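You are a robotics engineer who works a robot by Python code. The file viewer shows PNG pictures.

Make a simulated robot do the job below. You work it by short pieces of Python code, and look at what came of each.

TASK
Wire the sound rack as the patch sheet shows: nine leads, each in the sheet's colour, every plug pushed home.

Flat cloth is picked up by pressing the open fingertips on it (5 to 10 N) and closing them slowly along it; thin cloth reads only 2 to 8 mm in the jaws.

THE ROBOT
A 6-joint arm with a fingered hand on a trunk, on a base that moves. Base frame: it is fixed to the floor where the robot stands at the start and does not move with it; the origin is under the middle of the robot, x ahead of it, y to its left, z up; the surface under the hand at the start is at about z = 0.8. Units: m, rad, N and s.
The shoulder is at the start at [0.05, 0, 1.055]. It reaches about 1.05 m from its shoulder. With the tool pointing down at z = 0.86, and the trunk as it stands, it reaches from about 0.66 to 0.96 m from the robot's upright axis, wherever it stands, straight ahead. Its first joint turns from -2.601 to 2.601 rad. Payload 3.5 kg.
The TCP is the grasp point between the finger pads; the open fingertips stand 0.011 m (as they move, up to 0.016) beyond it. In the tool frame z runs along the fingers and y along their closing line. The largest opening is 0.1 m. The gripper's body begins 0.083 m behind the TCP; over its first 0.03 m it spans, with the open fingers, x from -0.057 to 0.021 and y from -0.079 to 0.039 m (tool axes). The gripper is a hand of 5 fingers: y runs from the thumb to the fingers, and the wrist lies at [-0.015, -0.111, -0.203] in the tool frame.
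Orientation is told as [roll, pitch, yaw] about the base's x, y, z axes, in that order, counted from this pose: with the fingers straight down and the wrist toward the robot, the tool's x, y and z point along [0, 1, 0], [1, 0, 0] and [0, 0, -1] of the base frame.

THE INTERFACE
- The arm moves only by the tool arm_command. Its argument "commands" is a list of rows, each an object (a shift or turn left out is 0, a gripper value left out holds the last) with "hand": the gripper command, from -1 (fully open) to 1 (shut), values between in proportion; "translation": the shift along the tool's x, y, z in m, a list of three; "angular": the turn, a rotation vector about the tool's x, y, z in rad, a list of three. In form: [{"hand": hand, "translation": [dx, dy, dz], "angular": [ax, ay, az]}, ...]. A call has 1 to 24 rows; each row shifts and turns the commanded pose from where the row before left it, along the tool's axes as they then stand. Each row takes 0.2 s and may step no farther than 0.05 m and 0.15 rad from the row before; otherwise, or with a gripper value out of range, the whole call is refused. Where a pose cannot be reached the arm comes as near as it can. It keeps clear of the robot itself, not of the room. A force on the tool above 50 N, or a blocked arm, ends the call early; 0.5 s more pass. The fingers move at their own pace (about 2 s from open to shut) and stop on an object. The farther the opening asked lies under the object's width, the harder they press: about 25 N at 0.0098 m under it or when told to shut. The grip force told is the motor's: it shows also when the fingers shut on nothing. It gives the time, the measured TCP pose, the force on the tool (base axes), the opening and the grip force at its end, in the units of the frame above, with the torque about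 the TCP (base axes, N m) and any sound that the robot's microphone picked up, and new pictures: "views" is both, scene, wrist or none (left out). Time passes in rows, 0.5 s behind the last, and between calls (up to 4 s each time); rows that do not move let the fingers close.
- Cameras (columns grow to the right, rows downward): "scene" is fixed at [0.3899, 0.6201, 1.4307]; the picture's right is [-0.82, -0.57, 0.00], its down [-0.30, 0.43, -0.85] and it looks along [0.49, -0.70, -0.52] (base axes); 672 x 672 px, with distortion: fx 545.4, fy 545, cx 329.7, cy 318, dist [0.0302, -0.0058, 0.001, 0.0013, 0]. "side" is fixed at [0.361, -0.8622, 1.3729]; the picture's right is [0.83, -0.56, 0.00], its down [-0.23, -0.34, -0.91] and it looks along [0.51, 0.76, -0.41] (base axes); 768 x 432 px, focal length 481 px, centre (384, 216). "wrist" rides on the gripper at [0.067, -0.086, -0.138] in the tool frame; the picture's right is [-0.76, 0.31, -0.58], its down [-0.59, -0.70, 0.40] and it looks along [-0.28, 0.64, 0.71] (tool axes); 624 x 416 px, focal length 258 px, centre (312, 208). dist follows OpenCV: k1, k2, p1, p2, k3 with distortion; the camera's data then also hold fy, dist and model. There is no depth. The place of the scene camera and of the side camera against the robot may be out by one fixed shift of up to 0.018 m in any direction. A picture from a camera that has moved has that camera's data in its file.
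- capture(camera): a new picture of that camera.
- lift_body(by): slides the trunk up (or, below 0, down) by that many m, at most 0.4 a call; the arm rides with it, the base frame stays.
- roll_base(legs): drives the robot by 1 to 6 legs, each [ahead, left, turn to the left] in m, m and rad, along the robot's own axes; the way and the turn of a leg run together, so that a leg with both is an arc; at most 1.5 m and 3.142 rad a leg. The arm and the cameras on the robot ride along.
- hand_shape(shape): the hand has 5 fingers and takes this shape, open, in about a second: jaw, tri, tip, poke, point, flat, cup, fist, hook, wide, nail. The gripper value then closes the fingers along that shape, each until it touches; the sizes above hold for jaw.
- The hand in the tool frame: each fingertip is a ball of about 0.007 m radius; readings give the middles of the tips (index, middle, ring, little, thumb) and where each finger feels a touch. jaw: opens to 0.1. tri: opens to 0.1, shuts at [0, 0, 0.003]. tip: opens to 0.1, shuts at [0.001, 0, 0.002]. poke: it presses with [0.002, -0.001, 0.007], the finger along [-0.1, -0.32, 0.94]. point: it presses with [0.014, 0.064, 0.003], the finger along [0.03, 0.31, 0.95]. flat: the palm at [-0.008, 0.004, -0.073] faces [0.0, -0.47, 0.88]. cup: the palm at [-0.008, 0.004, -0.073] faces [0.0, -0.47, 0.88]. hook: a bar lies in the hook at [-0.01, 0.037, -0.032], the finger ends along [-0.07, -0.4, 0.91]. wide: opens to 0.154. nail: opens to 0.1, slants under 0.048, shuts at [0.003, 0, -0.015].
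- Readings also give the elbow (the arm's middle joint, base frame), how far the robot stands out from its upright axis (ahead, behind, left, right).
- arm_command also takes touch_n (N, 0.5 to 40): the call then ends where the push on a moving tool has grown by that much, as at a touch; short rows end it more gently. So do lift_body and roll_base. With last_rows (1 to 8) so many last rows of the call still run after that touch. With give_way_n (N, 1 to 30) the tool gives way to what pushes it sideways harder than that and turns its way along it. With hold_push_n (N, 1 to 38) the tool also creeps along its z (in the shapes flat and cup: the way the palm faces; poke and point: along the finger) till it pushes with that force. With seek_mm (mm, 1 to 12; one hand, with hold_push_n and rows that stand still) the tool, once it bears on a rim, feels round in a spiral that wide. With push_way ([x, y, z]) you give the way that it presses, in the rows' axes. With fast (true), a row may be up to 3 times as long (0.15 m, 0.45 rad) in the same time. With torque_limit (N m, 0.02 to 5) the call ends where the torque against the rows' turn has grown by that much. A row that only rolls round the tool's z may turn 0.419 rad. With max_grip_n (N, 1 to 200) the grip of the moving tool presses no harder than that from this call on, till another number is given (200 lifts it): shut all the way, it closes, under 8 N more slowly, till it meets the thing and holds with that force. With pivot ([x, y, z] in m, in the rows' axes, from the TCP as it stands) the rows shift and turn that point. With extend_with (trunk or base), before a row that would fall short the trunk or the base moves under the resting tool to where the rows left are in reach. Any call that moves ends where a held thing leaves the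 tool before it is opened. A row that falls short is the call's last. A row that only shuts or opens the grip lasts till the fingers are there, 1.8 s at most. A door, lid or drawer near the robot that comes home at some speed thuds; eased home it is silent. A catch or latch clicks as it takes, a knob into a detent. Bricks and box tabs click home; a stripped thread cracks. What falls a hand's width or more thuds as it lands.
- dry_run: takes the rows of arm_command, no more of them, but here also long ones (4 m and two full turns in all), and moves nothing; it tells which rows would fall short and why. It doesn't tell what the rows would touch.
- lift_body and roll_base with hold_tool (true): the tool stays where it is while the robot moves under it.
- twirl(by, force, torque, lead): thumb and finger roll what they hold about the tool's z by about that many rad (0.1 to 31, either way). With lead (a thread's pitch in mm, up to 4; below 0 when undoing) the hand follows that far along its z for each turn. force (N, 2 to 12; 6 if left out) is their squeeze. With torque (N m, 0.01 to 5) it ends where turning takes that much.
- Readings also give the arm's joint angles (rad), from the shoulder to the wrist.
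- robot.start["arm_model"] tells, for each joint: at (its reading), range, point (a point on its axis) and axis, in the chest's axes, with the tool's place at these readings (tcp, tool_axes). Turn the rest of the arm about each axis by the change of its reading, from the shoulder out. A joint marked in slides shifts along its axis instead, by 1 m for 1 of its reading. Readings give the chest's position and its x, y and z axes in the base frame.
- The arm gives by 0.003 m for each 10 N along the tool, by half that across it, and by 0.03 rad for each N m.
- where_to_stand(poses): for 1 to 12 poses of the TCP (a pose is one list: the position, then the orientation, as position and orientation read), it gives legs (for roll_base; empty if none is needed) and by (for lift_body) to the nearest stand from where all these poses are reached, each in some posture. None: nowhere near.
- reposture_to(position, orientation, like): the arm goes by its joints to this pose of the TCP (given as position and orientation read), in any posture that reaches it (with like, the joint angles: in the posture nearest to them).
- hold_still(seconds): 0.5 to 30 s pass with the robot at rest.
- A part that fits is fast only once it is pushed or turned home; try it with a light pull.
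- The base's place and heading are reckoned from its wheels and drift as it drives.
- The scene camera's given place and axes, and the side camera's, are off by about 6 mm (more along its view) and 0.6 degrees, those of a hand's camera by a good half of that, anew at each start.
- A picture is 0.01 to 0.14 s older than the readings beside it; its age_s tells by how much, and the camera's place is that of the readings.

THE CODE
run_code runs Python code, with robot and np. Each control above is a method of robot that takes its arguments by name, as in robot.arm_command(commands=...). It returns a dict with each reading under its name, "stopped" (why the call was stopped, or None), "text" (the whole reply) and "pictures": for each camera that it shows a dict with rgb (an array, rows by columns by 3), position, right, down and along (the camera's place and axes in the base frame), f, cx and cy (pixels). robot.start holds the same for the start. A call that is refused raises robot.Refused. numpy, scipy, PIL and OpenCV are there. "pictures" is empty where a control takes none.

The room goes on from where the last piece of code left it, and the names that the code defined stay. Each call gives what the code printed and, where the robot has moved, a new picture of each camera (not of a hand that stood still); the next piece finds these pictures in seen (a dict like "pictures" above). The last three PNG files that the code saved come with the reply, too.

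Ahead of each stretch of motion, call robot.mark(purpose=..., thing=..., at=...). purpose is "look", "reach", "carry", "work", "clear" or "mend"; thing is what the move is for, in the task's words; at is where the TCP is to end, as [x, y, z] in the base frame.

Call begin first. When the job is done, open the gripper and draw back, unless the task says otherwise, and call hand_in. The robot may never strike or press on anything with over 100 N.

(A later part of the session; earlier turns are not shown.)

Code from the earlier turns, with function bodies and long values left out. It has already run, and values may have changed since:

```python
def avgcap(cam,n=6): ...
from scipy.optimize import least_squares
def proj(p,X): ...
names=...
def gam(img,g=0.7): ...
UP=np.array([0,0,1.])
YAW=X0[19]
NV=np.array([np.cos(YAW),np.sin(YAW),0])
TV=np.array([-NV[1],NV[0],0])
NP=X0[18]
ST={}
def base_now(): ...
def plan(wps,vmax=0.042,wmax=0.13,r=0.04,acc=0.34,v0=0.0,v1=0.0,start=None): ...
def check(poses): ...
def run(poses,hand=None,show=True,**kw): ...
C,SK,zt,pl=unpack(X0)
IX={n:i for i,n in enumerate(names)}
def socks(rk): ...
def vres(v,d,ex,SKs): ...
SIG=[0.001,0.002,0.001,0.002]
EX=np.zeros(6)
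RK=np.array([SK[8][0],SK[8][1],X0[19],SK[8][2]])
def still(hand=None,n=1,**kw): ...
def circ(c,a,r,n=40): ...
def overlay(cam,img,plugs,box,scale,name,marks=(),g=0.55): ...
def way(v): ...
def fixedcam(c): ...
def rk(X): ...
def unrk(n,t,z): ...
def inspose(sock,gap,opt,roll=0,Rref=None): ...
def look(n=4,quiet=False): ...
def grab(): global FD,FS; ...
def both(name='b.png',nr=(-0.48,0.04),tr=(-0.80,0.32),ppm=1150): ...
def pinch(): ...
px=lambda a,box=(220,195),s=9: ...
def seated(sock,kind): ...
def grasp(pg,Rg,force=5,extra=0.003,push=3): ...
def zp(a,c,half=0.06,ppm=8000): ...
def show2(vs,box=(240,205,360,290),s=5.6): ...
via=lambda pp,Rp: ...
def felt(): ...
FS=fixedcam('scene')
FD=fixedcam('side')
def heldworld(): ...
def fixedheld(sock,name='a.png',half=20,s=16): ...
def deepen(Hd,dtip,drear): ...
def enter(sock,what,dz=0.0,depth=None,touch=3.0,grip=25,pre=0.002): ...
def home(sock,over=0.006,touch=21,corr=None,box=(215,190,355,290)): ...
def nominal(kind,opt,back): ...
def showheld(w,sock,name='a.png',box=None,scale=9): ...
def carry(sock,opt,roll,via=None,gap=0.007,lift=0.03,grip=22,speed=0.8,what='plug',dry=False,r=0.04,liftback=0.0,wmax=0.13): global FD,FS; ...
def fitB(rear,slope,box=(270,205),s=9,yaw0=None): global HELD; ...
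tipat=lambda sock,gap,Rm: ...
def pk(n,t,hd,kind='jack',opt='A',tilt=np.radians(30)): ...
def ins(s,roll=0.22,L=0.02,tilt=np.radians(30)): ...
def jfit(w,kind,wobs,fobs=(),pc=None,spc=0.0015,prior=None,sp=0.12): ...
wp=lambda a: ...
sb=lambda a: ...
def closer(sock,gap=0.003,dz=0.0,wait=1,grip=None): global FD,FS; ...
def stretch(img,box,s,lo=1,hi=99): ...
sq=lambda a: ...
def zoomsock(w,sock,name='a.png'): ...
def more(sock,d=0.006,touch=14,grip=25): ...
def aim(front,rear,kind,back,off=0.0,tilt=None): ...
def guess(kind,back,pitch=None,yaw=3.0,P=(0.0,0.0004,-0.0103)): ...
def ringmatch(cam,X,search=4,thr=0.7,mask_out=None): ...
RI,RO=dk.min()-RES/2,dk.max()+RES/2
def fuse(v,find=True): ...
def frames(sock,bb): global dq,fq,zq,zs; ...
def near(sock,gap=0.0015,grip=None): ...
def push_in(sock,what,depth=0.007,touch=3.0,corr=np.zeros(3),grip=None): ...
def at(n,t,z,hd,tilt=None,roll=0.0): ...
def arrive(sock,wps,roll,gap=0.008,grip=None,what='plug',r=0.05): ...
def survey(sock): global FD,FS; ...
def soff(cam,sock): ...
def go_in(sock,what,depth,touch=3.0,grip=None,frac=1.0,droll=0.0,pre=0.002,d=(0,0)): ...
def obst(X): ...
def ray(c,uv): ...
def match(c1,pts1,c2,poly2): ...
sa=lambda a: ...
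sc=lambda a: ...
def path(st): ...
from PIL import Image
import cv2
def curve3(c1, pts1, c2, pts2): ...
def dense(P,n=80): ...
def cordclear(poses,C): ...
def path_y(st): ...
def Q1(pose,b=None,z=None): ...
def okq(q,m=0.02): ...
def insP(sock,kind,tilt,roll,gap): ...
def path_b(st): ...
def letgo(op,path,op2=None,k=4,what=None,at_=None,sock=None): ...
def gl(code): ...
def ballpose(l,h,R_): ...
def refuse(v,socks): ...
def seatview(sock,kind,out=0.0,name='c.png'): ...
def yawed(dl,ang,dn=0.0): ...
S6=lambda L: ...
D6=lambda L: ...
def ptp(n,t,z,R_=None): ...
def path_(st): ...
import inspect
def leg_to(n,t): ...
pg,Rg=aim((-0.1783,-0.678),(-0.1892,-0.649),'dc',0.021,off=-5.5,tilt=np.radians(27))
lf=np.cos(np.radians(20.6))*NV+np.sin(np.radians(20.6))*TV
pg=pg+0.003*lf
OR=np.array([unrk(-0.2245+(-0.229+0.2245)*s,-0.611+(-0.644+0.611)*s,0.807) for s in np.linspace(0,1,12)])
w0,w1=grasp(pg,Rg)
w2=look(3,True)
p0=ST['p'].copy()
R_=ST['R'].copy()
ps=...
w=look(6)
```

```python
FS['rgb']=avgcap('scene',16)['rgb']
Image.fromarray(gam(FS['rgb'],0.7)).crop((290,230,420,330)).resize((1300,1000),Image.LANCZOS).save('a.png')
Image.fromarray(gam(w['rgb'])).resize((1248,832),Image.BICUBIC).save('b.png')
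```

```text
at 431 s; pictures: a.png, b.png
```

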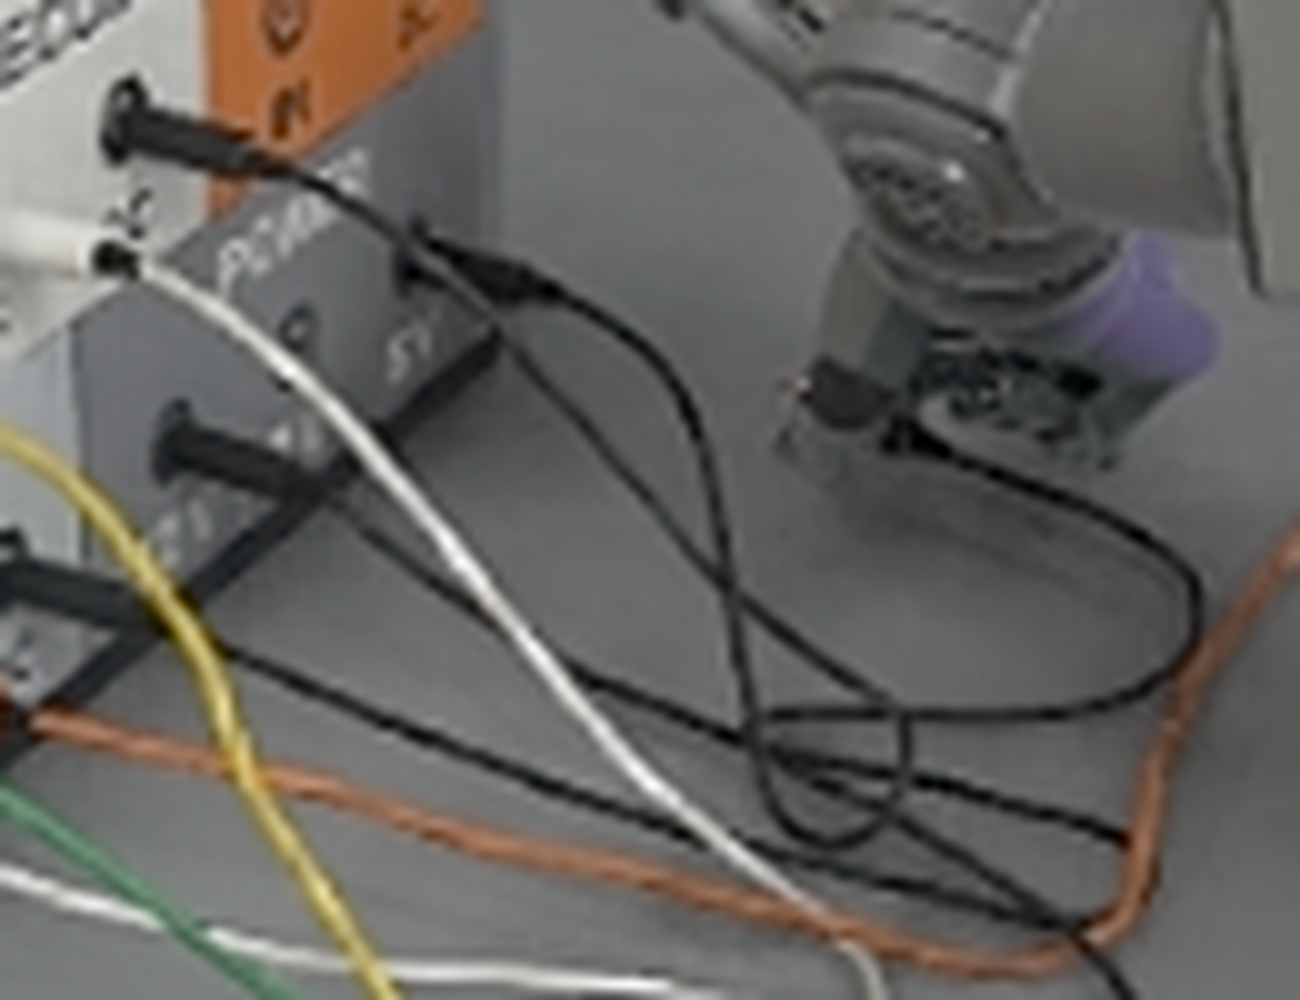

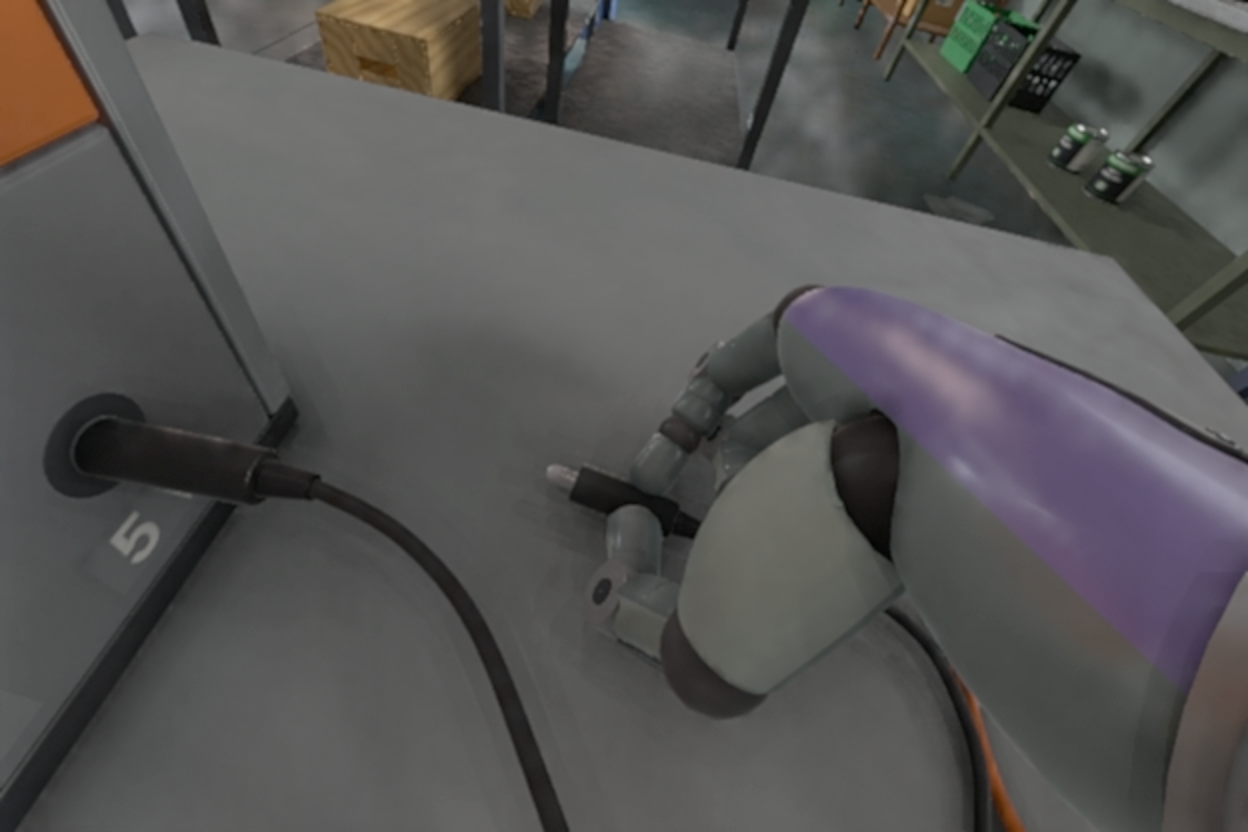

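```python
sp=lambda a:(290+a[0]/10,230+a[1]/10)
pw=[(160,245),(185,255),(215,283),(240,320),(260,365),(276,412)]
psn=[sp(a) for a in [(550,288),(610,320),(660,365),(695,425),(715,500),(733,600),(750,720),(780,815)]]
BL=curve3(w['cam'],pw,FS,psn); print(np.array([rk(x) for x in BL]).round(3))
Image.fromarray(gam(FD['rgb'],0.7)).crop((440,200,600,360)).resize((960,960),Image.LANCZOS).save('b.png')
for rl in (0.12,0.2,0.28):
    P_=[inspose('P9',g,'A',rl) for g in (0.03,0.008,-0.012)]; check(P_); print(rl,cordclear(P_,dense(BL)))
```

```text
[[-0.046 -0.538  0.851]
 [-0.056 -0.537  0.848]
 [-0.072 -0.528  0.846]
 [-0.086 -0.516  0.843]
 [-0.097 -0.502  0.843]
 [-0.106 -0.489  0.842]]
3 rows; clear {'rack': (0.001, 'cam'), 'sheet': (0.004, 'cam'), 'table': (0.047, 'ringp'), 'plugs': (0.005, 'thumbip')} slide 0.210..0.249 q5 -0.92..-0.90 |q4| 0.53 |q6| 1.72 dq 0.02
0.12 (np.float64(0.0069), 'ringp', 0)
3 rows; clear {'rack': (0.005, 'cam'), 'sheet': (0.012, 'cam'), 'table': (0.045, 'ringp'), 'plugs': (0.005, 'idxpip')} slide 0.213..0.252 q5 -0.93..-0.92 |q4| 0.43 |q6| 1.67 dq 0.02
0.2 (np.float64(0.005), 'ringp', 0)
3 rows; clear {'rack': (0.008, 'cam'), 'sheet': (0.023, 'cam'), 'table': (0.043, 'ringp'), 'plugs': (0.001, 'idxpip')} slide 0.216..0.255 q5 -0.95..-0.94 |q4| 0.33 |q6| 1.62 dq 0.02
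0.28 (np.float64(0.0031), 'ringp', 0)
at 431 s; pictures: b.png
```

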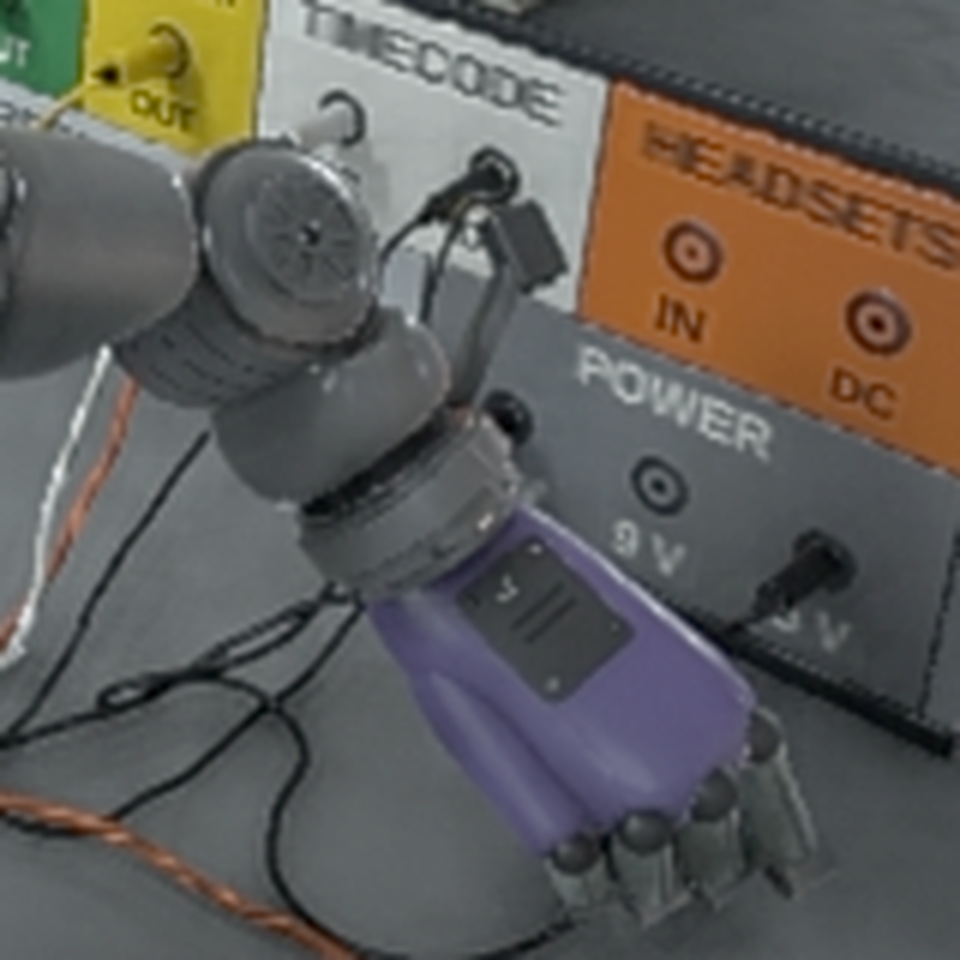

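```python
HELD=guess('dc',0.0215,pitch=27,yaw=0,P=(0.001,0.0,-0.0128))
wps=[at(-0.122,-0.555,0.872,-8,27,0.08),at(-0.085,-0.495,0.874,0,27,0.18)]
pp,Rp=inspose('P9',0.008,'A',0.2)
ps=plan(wps+[(pp-0.02*NV,Rp,0.8),(pp,Rp,0.35)],r=0.03); print(cordclear(ps,dense(BL)))
w=arrive('P9',wps,0.2,what="third black lead's first plug",r=0.03)
```

```text
(np.float64(0.0059), 'ringp', 6)
10 rows; clear {'rack': (0.005, 'cam'), 'sheet': (0.013, 'cam'), 'table': (0.024, 'thumbip'), 'plugs': (0.005, 'idxpip')} slide 0.182..0.252 q5 -0.92..-0.90 |q4| 0.72 |q6| 1.89 dq 0.11
time: 434.2 | position: [1.0755, -0.355, 0.8426] | orientation: [0.475, 0.208, -1.45] | contact_force: [0.3, -0.8, 0.3] | wrist_torque: [-0.01, -0.01, 0.01] | opening: 0.0033 | finger_force: 11.5 | fingertips: [[0.0033, 0.0086, -0.0154], [-0.0081, -0.0164, -0.049], [-0.0225, -0.0193, -0.055], [-0.0329, -0.0166, -0.0616], [0.0034, -0.0108, -0.0147]] | touch: [[0.0037, 0.0047, -0.0141], -, -, -, [0.0032, -0.0061, -0.01]] | joint angles: [0.178, 1.405, 0.0, 0.232, -0.403, -0.913, 1.632] | joints allow a turn about the tool's z of: [1.047, -0.698]
   off target mm [ 1.4 -0.6  2.6] rad [ 0.008 -0.003 -0.   ]
look: socks [] d [-1.  -0.1 -0.3 -1.1  2.1 -0.4] res []
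tip-socket (n,t,z) mm [-8.2 -0.8  2.2] axis t,z deg [-0.  0.]
at 434 s; pictures: scene, wrist, side, a.png, b.png, c.png
```

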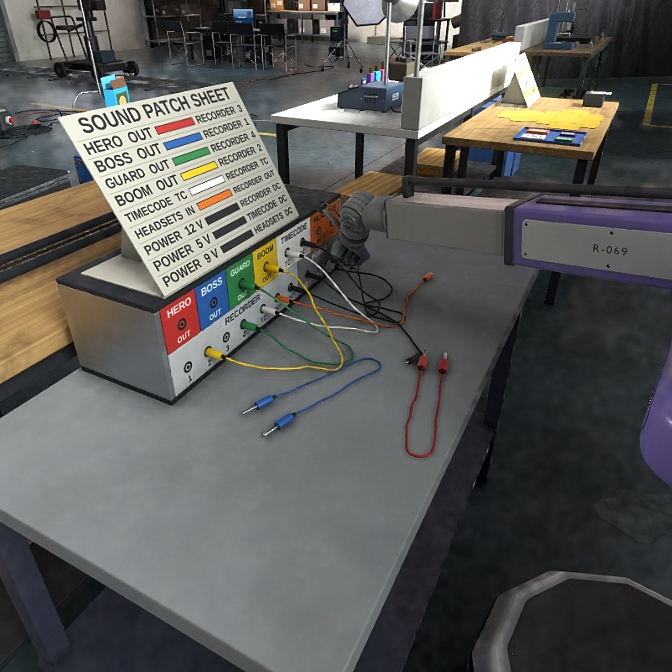

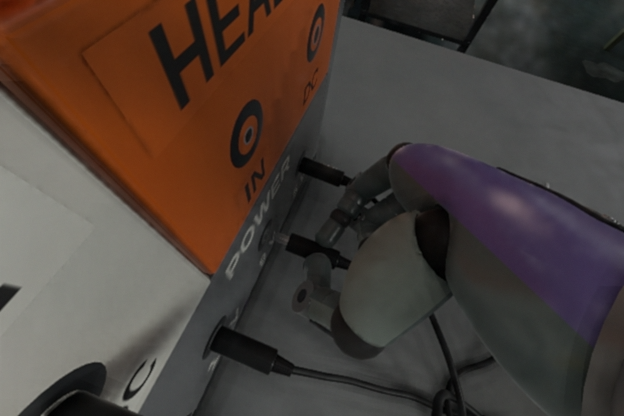

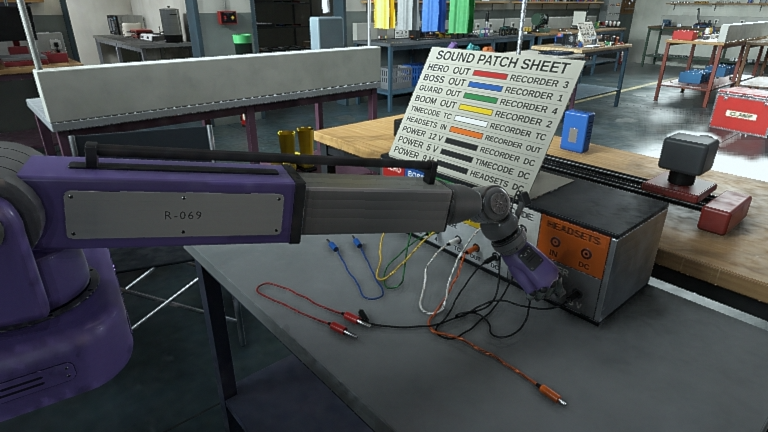

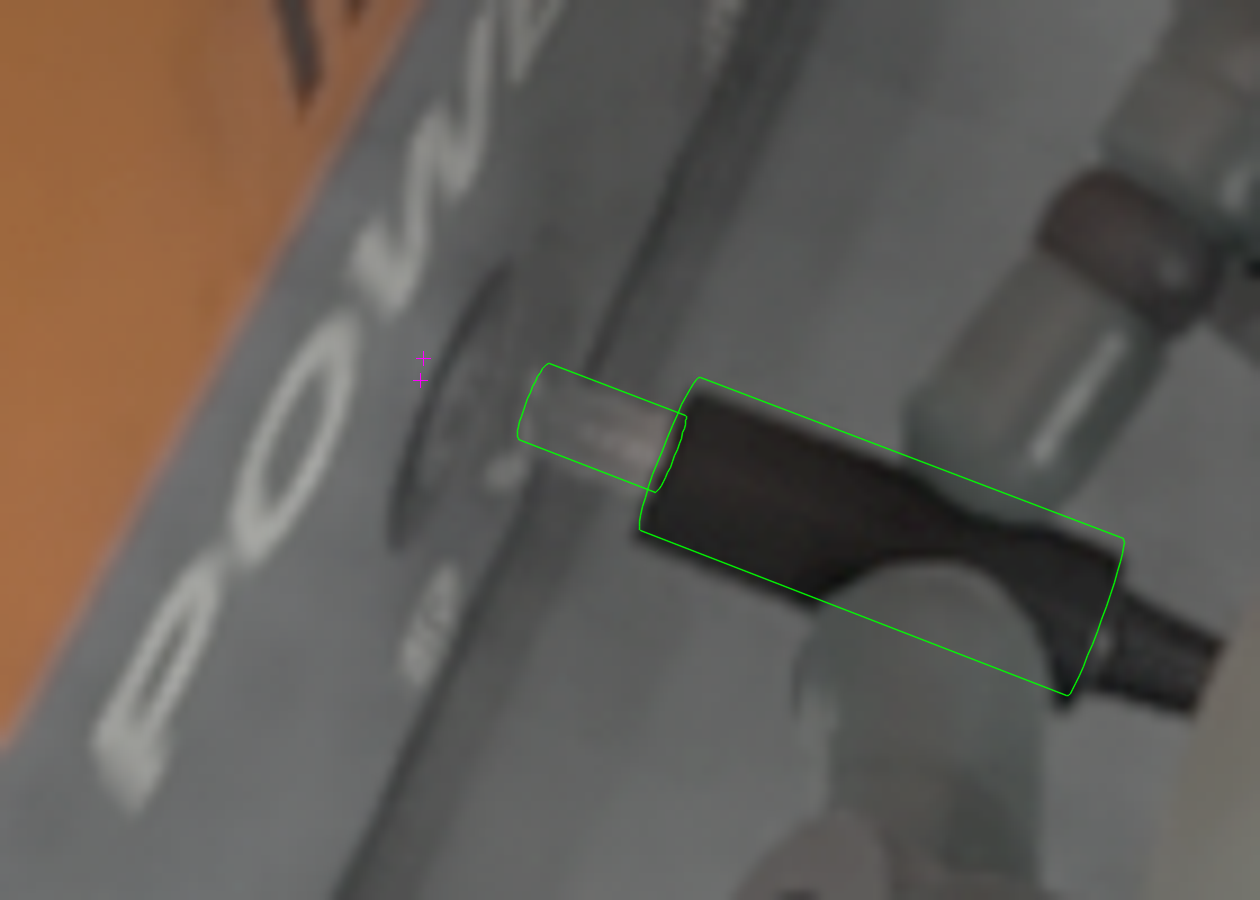

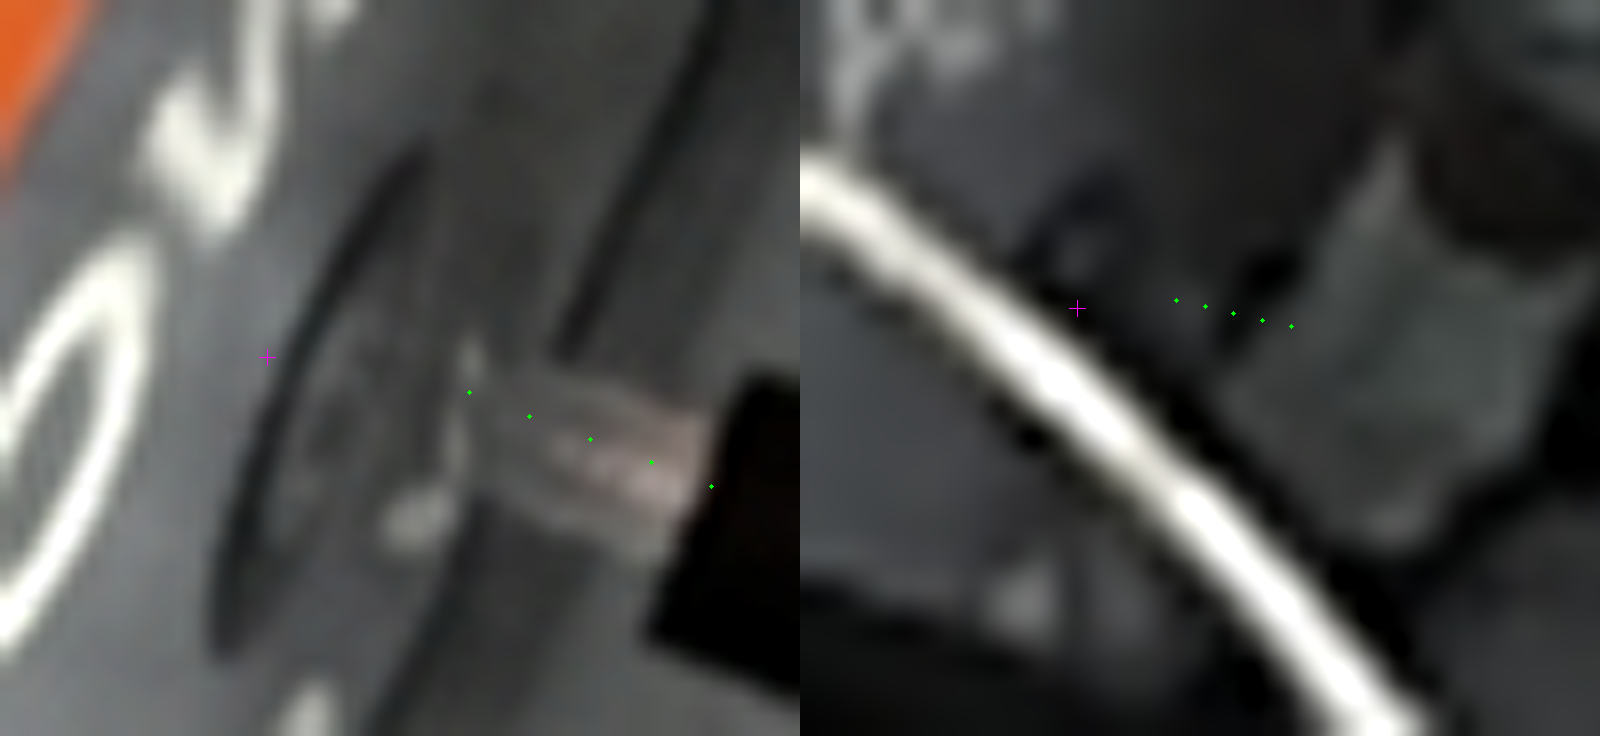

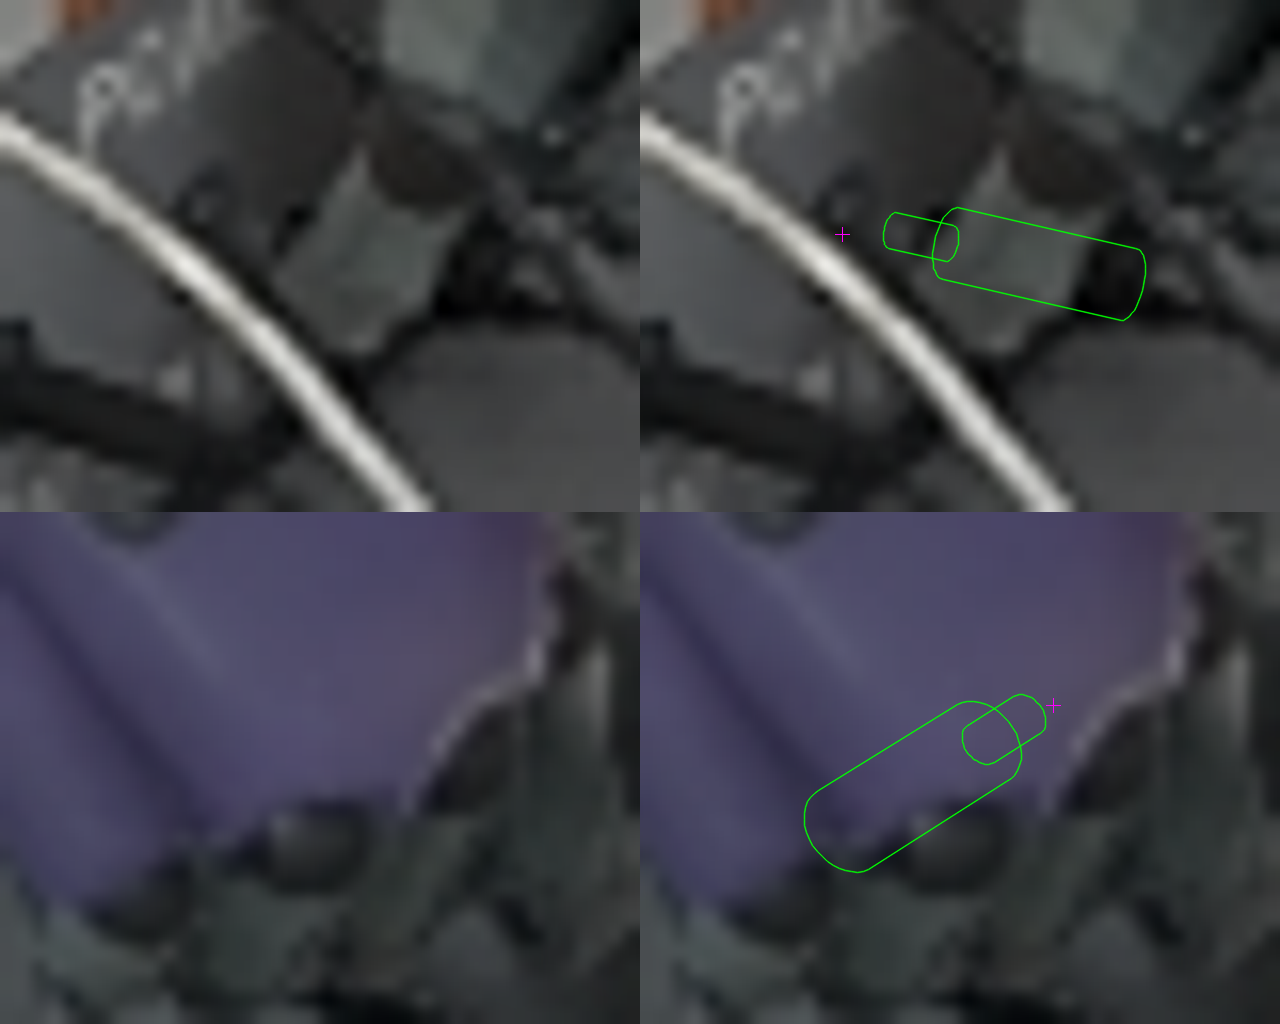

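```python
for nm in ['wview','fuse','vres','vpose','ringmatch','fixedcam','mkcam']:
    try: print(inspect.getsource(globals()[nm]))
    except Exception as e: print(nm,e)
print(SIG); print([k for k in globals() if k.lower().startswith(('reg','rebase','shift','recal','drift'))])
im=np.array(Image.fromarray(gam(w['rgb'],0.6)).crop((190,0,370,380)).resize((720,1520),Image.BICUBIC))
for s in ['HS_IN','HS_DC','P9','P12','P5']:
    u=(proj(w['cam'],SK[IX[s]])[0]-[190,0])*4; cv2.drawMarker(im,tuple(int(x) for x in u),(255,0,255),0,14,1)
Image.fromarray(im).save('a.png')
```

```text
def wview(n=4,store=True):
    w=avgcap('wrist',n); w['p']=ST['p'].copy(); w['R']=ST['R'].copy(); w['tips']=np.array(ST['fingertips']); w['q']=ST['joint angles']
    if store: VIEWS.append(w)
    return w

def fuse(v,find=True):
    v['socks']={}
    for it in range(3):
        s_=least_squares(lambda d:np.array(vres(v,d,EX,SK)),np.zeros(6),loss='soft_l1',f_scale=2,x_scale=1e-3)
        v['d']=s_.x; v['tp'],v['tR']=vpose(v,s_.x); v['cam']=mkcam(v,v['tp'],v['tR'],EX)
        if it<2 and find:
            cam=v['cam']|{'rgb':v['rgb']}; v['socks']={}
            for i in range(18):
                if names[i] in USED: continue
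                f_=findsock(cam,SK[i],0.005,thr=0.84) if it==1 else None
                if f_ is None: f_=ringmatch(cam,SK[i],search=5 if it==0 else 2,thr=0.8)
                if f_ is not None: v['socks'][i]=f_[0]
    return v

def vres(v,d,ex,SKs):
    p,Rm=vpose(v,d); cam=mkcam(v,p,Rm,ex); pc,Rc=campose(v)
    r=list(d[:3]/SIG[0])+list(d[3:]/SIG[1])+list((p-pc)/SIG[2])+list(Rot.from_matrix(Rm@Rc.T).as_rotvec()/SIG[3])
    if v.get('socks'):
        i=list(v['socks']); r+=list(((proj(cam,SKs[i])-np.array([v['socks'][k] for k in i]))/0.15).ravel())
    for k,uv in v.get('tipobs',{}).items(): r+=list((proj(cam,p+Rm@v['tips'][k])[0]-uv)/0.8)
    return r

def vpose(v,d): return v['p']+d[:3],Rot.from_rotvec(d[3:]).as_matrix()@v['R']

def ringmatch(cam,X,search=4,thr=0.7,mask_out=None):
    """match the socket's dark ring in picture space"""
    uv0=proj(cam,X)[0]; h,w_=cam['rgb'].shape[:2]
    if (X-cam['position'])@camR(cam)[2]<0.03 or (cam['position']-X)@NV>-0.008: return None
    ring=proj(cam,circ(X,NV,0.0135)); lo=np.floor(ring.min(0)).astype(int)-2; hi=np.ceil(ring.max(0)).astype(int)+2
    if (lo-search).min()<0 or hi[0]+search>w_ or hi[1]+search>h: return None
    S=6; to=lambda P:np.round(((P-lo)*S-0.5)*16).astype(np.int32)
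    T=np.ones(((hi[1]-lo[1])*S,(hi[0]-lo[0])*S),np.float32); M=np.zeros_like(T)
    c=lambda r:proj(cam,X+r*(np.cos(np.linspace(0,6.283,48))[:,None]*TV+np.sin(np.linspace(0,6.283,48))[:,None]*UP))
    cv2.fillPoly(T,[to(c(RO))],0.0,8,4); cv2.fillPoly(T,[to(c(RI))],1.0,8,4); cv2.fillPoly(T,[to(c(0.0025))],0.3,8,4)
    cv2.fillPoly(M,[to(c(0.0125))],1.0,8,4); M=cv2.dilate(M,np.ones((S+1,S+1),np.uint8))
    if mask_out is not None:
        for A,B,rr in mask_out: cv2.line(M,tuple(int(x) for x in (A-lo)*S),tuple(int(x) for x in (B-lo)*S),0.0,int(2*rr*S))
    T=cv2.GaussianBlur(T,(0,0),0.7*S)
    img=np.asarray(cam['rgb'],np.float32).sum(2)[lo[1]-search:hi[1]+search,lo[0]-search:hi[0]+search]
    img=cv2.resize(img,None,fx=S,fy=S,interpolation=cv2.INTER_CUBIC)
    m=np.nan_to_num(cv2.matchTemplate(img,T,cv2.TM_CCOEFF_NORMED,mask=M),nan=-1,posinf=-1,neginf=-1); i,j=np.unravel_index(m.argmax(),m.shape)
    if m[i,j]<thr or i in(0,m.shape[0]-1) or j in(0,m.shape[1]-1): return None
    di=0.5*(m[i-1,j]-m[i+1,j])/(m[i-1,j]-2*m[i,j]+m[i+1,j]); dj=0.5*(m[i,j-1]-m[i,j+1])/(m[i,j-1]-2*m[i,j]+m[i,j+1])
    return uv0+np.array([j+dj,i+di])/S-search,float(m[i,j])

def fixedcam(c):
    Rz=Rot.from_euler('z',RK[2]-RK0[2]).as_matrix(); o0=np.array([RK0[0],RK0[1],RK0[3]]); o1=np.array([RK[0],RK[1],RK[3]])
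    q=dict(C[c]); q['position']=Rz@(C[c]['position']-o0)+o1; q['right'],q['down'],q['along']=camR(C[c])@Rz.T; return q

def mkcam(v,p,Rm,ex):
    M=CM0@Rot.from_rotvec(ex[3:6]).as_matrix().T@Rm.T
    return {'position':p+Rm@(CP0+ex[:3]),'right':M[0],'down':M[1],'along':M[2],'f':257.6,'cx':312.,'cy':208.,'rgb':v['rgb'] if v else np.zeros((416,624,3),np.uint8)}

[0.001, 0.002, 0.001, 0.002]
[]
at 434 s; pictures: a.png
```

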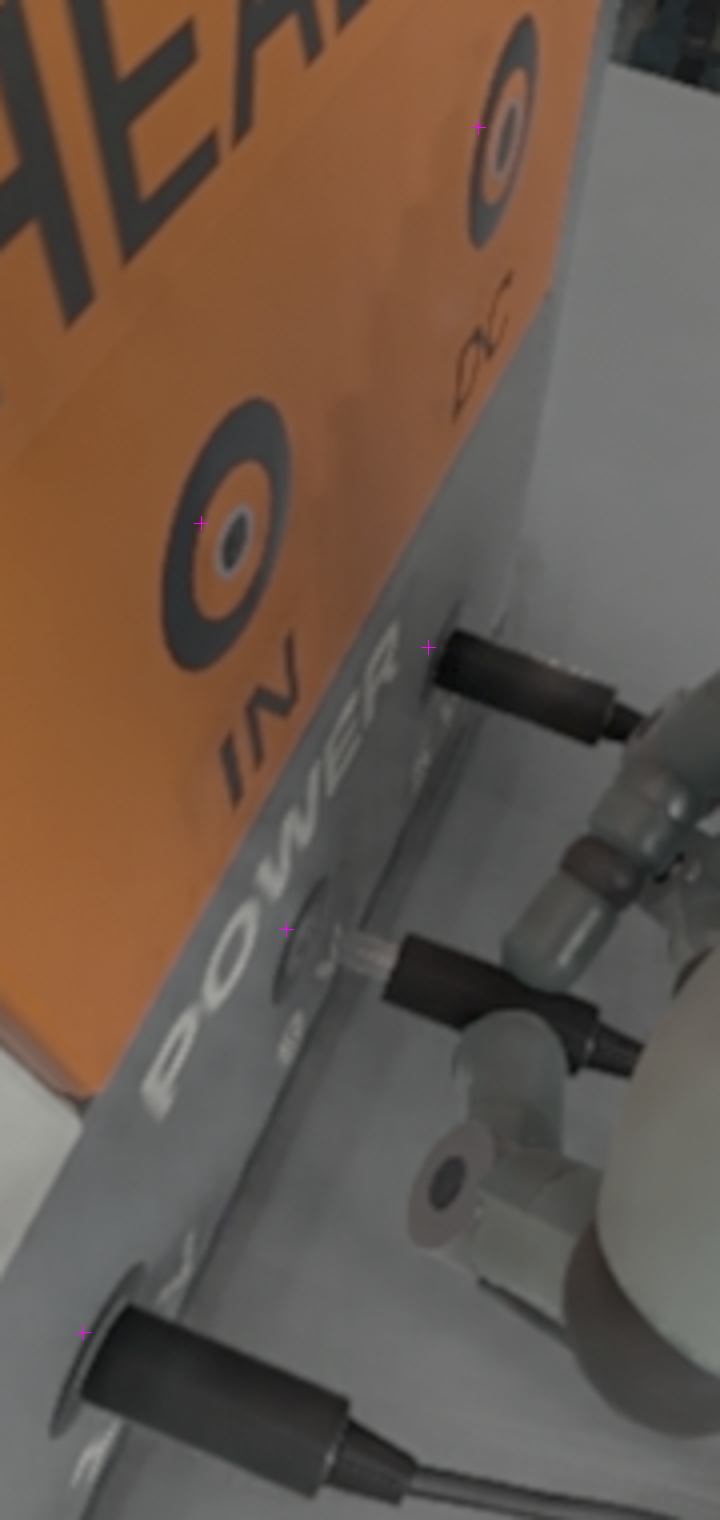

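```python
def setrack(rk_):
    global RK,SK,NV,TV,NP,YAW
    RK=np.array(rk_); SK=socks(RK); YAW=RK[2]; NV=np.array([np.cos(YAW),np.sin(YAW),0]); TV=np.array([-NV[1],NV[0],0]); NP=SK[8]@NV
def rerack(views,st=0.005,sy=0.004):
    b_=np.array(base_now()[0][:2]); R00=RK.copy()
    def mk(x):
        c_,s_=np.cos(x[2]),np.sin(x[2]); o=b_+np.array([[c_,-s_],[s_,c_]])@(R00[:2]-b_)+x[:2]
        return np.array([o[0],o[1],R00[2]+x[2],R00[3]])
    def f(x):
        r=[x[0]/st,x[1]/st,x[2]/sy]
        for j,v in enumerate(views): r+=vres(v,x[3+6*j:9+6*j],EX,socks(mk(x)))
        return np.array(r)
    s_=least_squares(f,np.zeros(3+6*len(views)),x_scale=1e-3); setrack(mk(s_.x)); print('rack moved',(s_.x[:3]*1000).round(1),'d',(s_.x[3:]*1000).round(1),'cost',round(s_.cost,1))
w['socks']={IX['HS_IN']:px((235,541),(190,0),4),IX['HS_DC']:px((508,140),(190,0),4),IX['P9']:px((305,945),(190,0),4)}
RKold=RK.copy(); rerack([w])
fuse(w); print([names[i] for i in w['socks']],w['socks']); 
if len(w['socks'])>=2: rerack([w]); fuse(w)
w=look(12)
im=np.array(Image.fromarray(gam(w['rgb'],0.6)).crop((190,0,370,380)).resize((720,1520),Image.BICUBIC))
for s in ['HS_IN','HS_DC','P9','P12','P5']:
    u=(proj(w['cam'],SK[IX[s]])[0]-[190,0])*4; cv2.drawMarker(im,tuple(int(x) for x in u),(255,0,255),0,14,1)
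    cv2.polylines(im,[((proj(w['cam'],circ(SK[IX[s]],NV,RO))-[190,0])*4).round().astype(np.int32)],True,(0,255,0),1,cv2.LINE_AA)
Image.fromarray(im).save('b.png'); showheld(w,'P9')
```

```text
rack moved [-3.3  3.3 -2.6] d [-0.4 -0.1 -0.8 -4.2 -1.1  0.3] cost 8.9
['HS_IN', 'HS_DC'] {6: array([248.1211, 135.4439]), 7: array([315.9821,  34.8602])}
rack moved [ 0.6 -1.   0.4] d [-0.5 -0.  -0.1 -0.5  1.1 -0.3] cost 0.7
look: socks ['HS_IN', 'HS_DC'] d [-0.1 -0.  -0.  -0.1  0.6 -0.3] res [0.01 0.01]
tip-socket (n,t,z) mm [-5.2 -1.5  2.2] axis t,z deg [ 0.1 -0. ]
at 434 s; pictures: b.png, a.png
```

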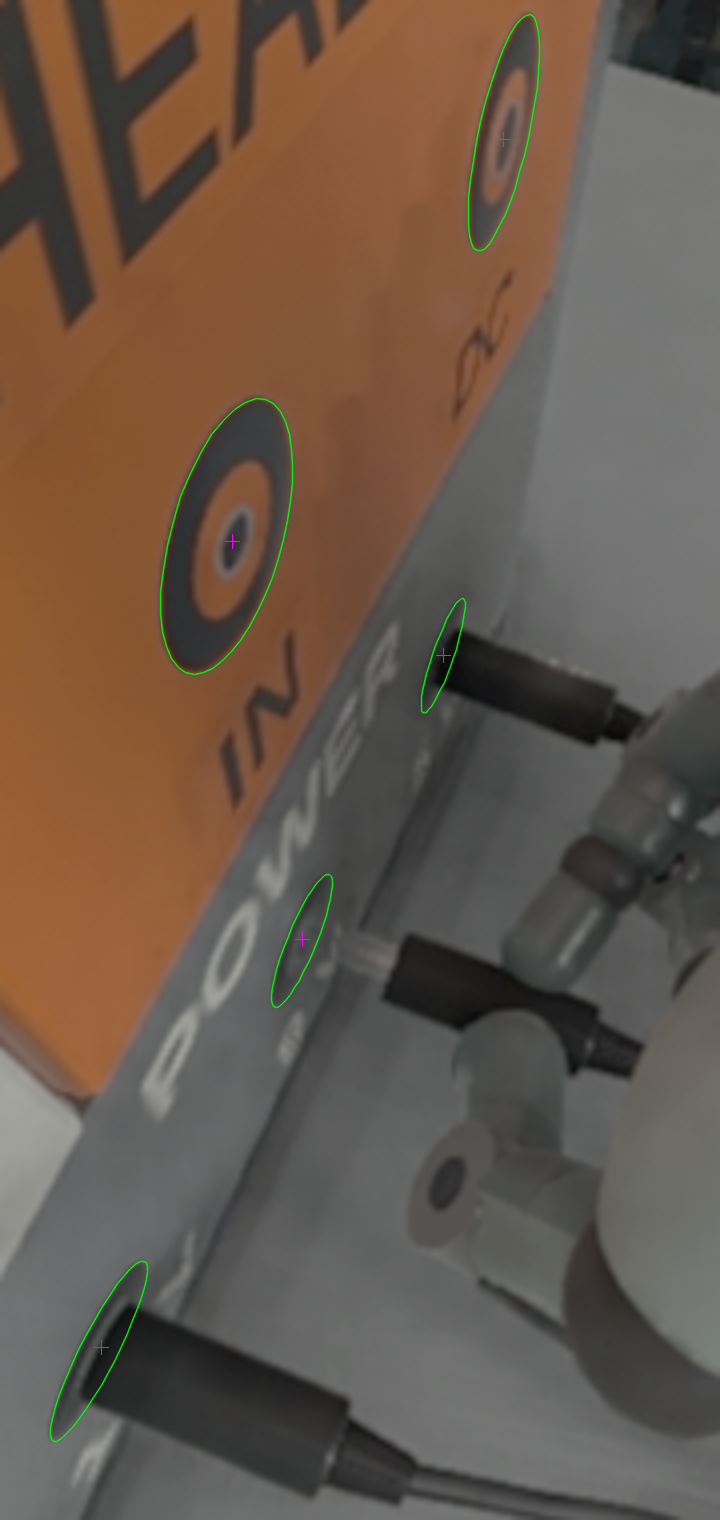

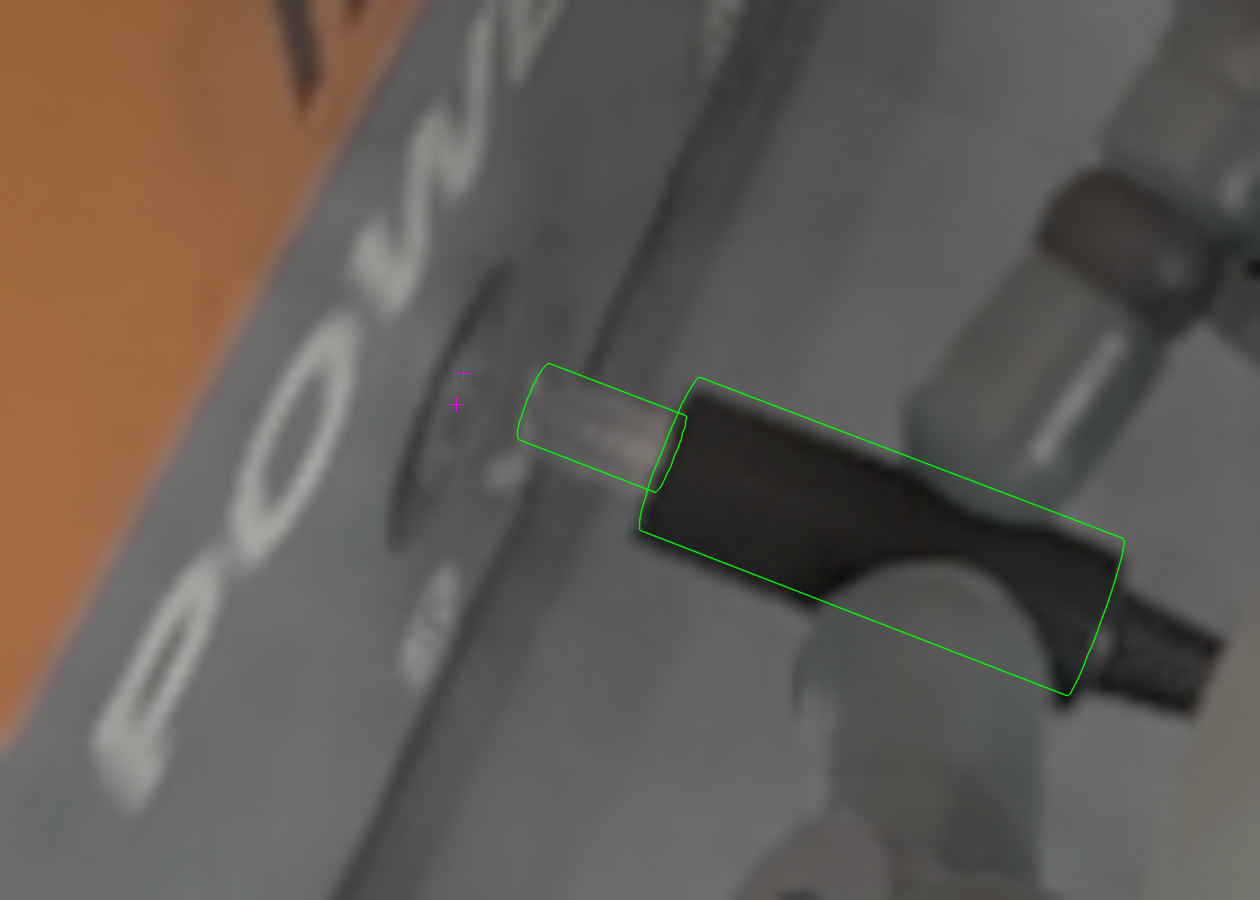

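```python
FS=fixedcam('scene'); FD=fixedcam('side'); FS['rgb']=avgcap('scene',32)['rgb']; FD['rgb']=avgcap('side',8)['rgb']
HELD=jfit(w,'dc',[('front',wp((662,467)),0.3),('axis',wp((850,537)),0.4),('axis',wp((1150,655)),0.4)],pc=felt(),spc=0.002)
showheld(w,'P9')
u,v=proj(FS,SK[IX['P9']]-0.025*NV)[0].round().astype(int); box=(u-22,v-14,u+22,v+14)
A_=stretch(FS['rgb'],box,32); B_=overlay(FS,FS['rgb'],[heldworld(),seated('P12','dc'),seated('P5','dc')],box,32,None,marks=[SK[IX['P9']]],g=0.5)
Image.fromarray(np.vstack([np.array(Image.fromarray(gam(FS['rgb'],0.45)).crop(box).resize((44*32,28*32),Image.BICUBIC)),B_])).save('b.png'); print(box)
```

```text
res [-0.  -0.   0.1  0.3 -0.1  0.1 -0.2  0.5 -0.2] 
 axis at pinch [  1.6  -1.3 -12.6] behind front 21.0 pitch 27.0 yaw -0.0
tip-socket (n,t,z) mm [-5.1 -0.3  2.5] axis t,z deg [ 0.1 -0. ]
(np.int64(307), np.int64(253), np.int64(351), np.int64(281))
at 434 s; pictures: a.png, b.png
```

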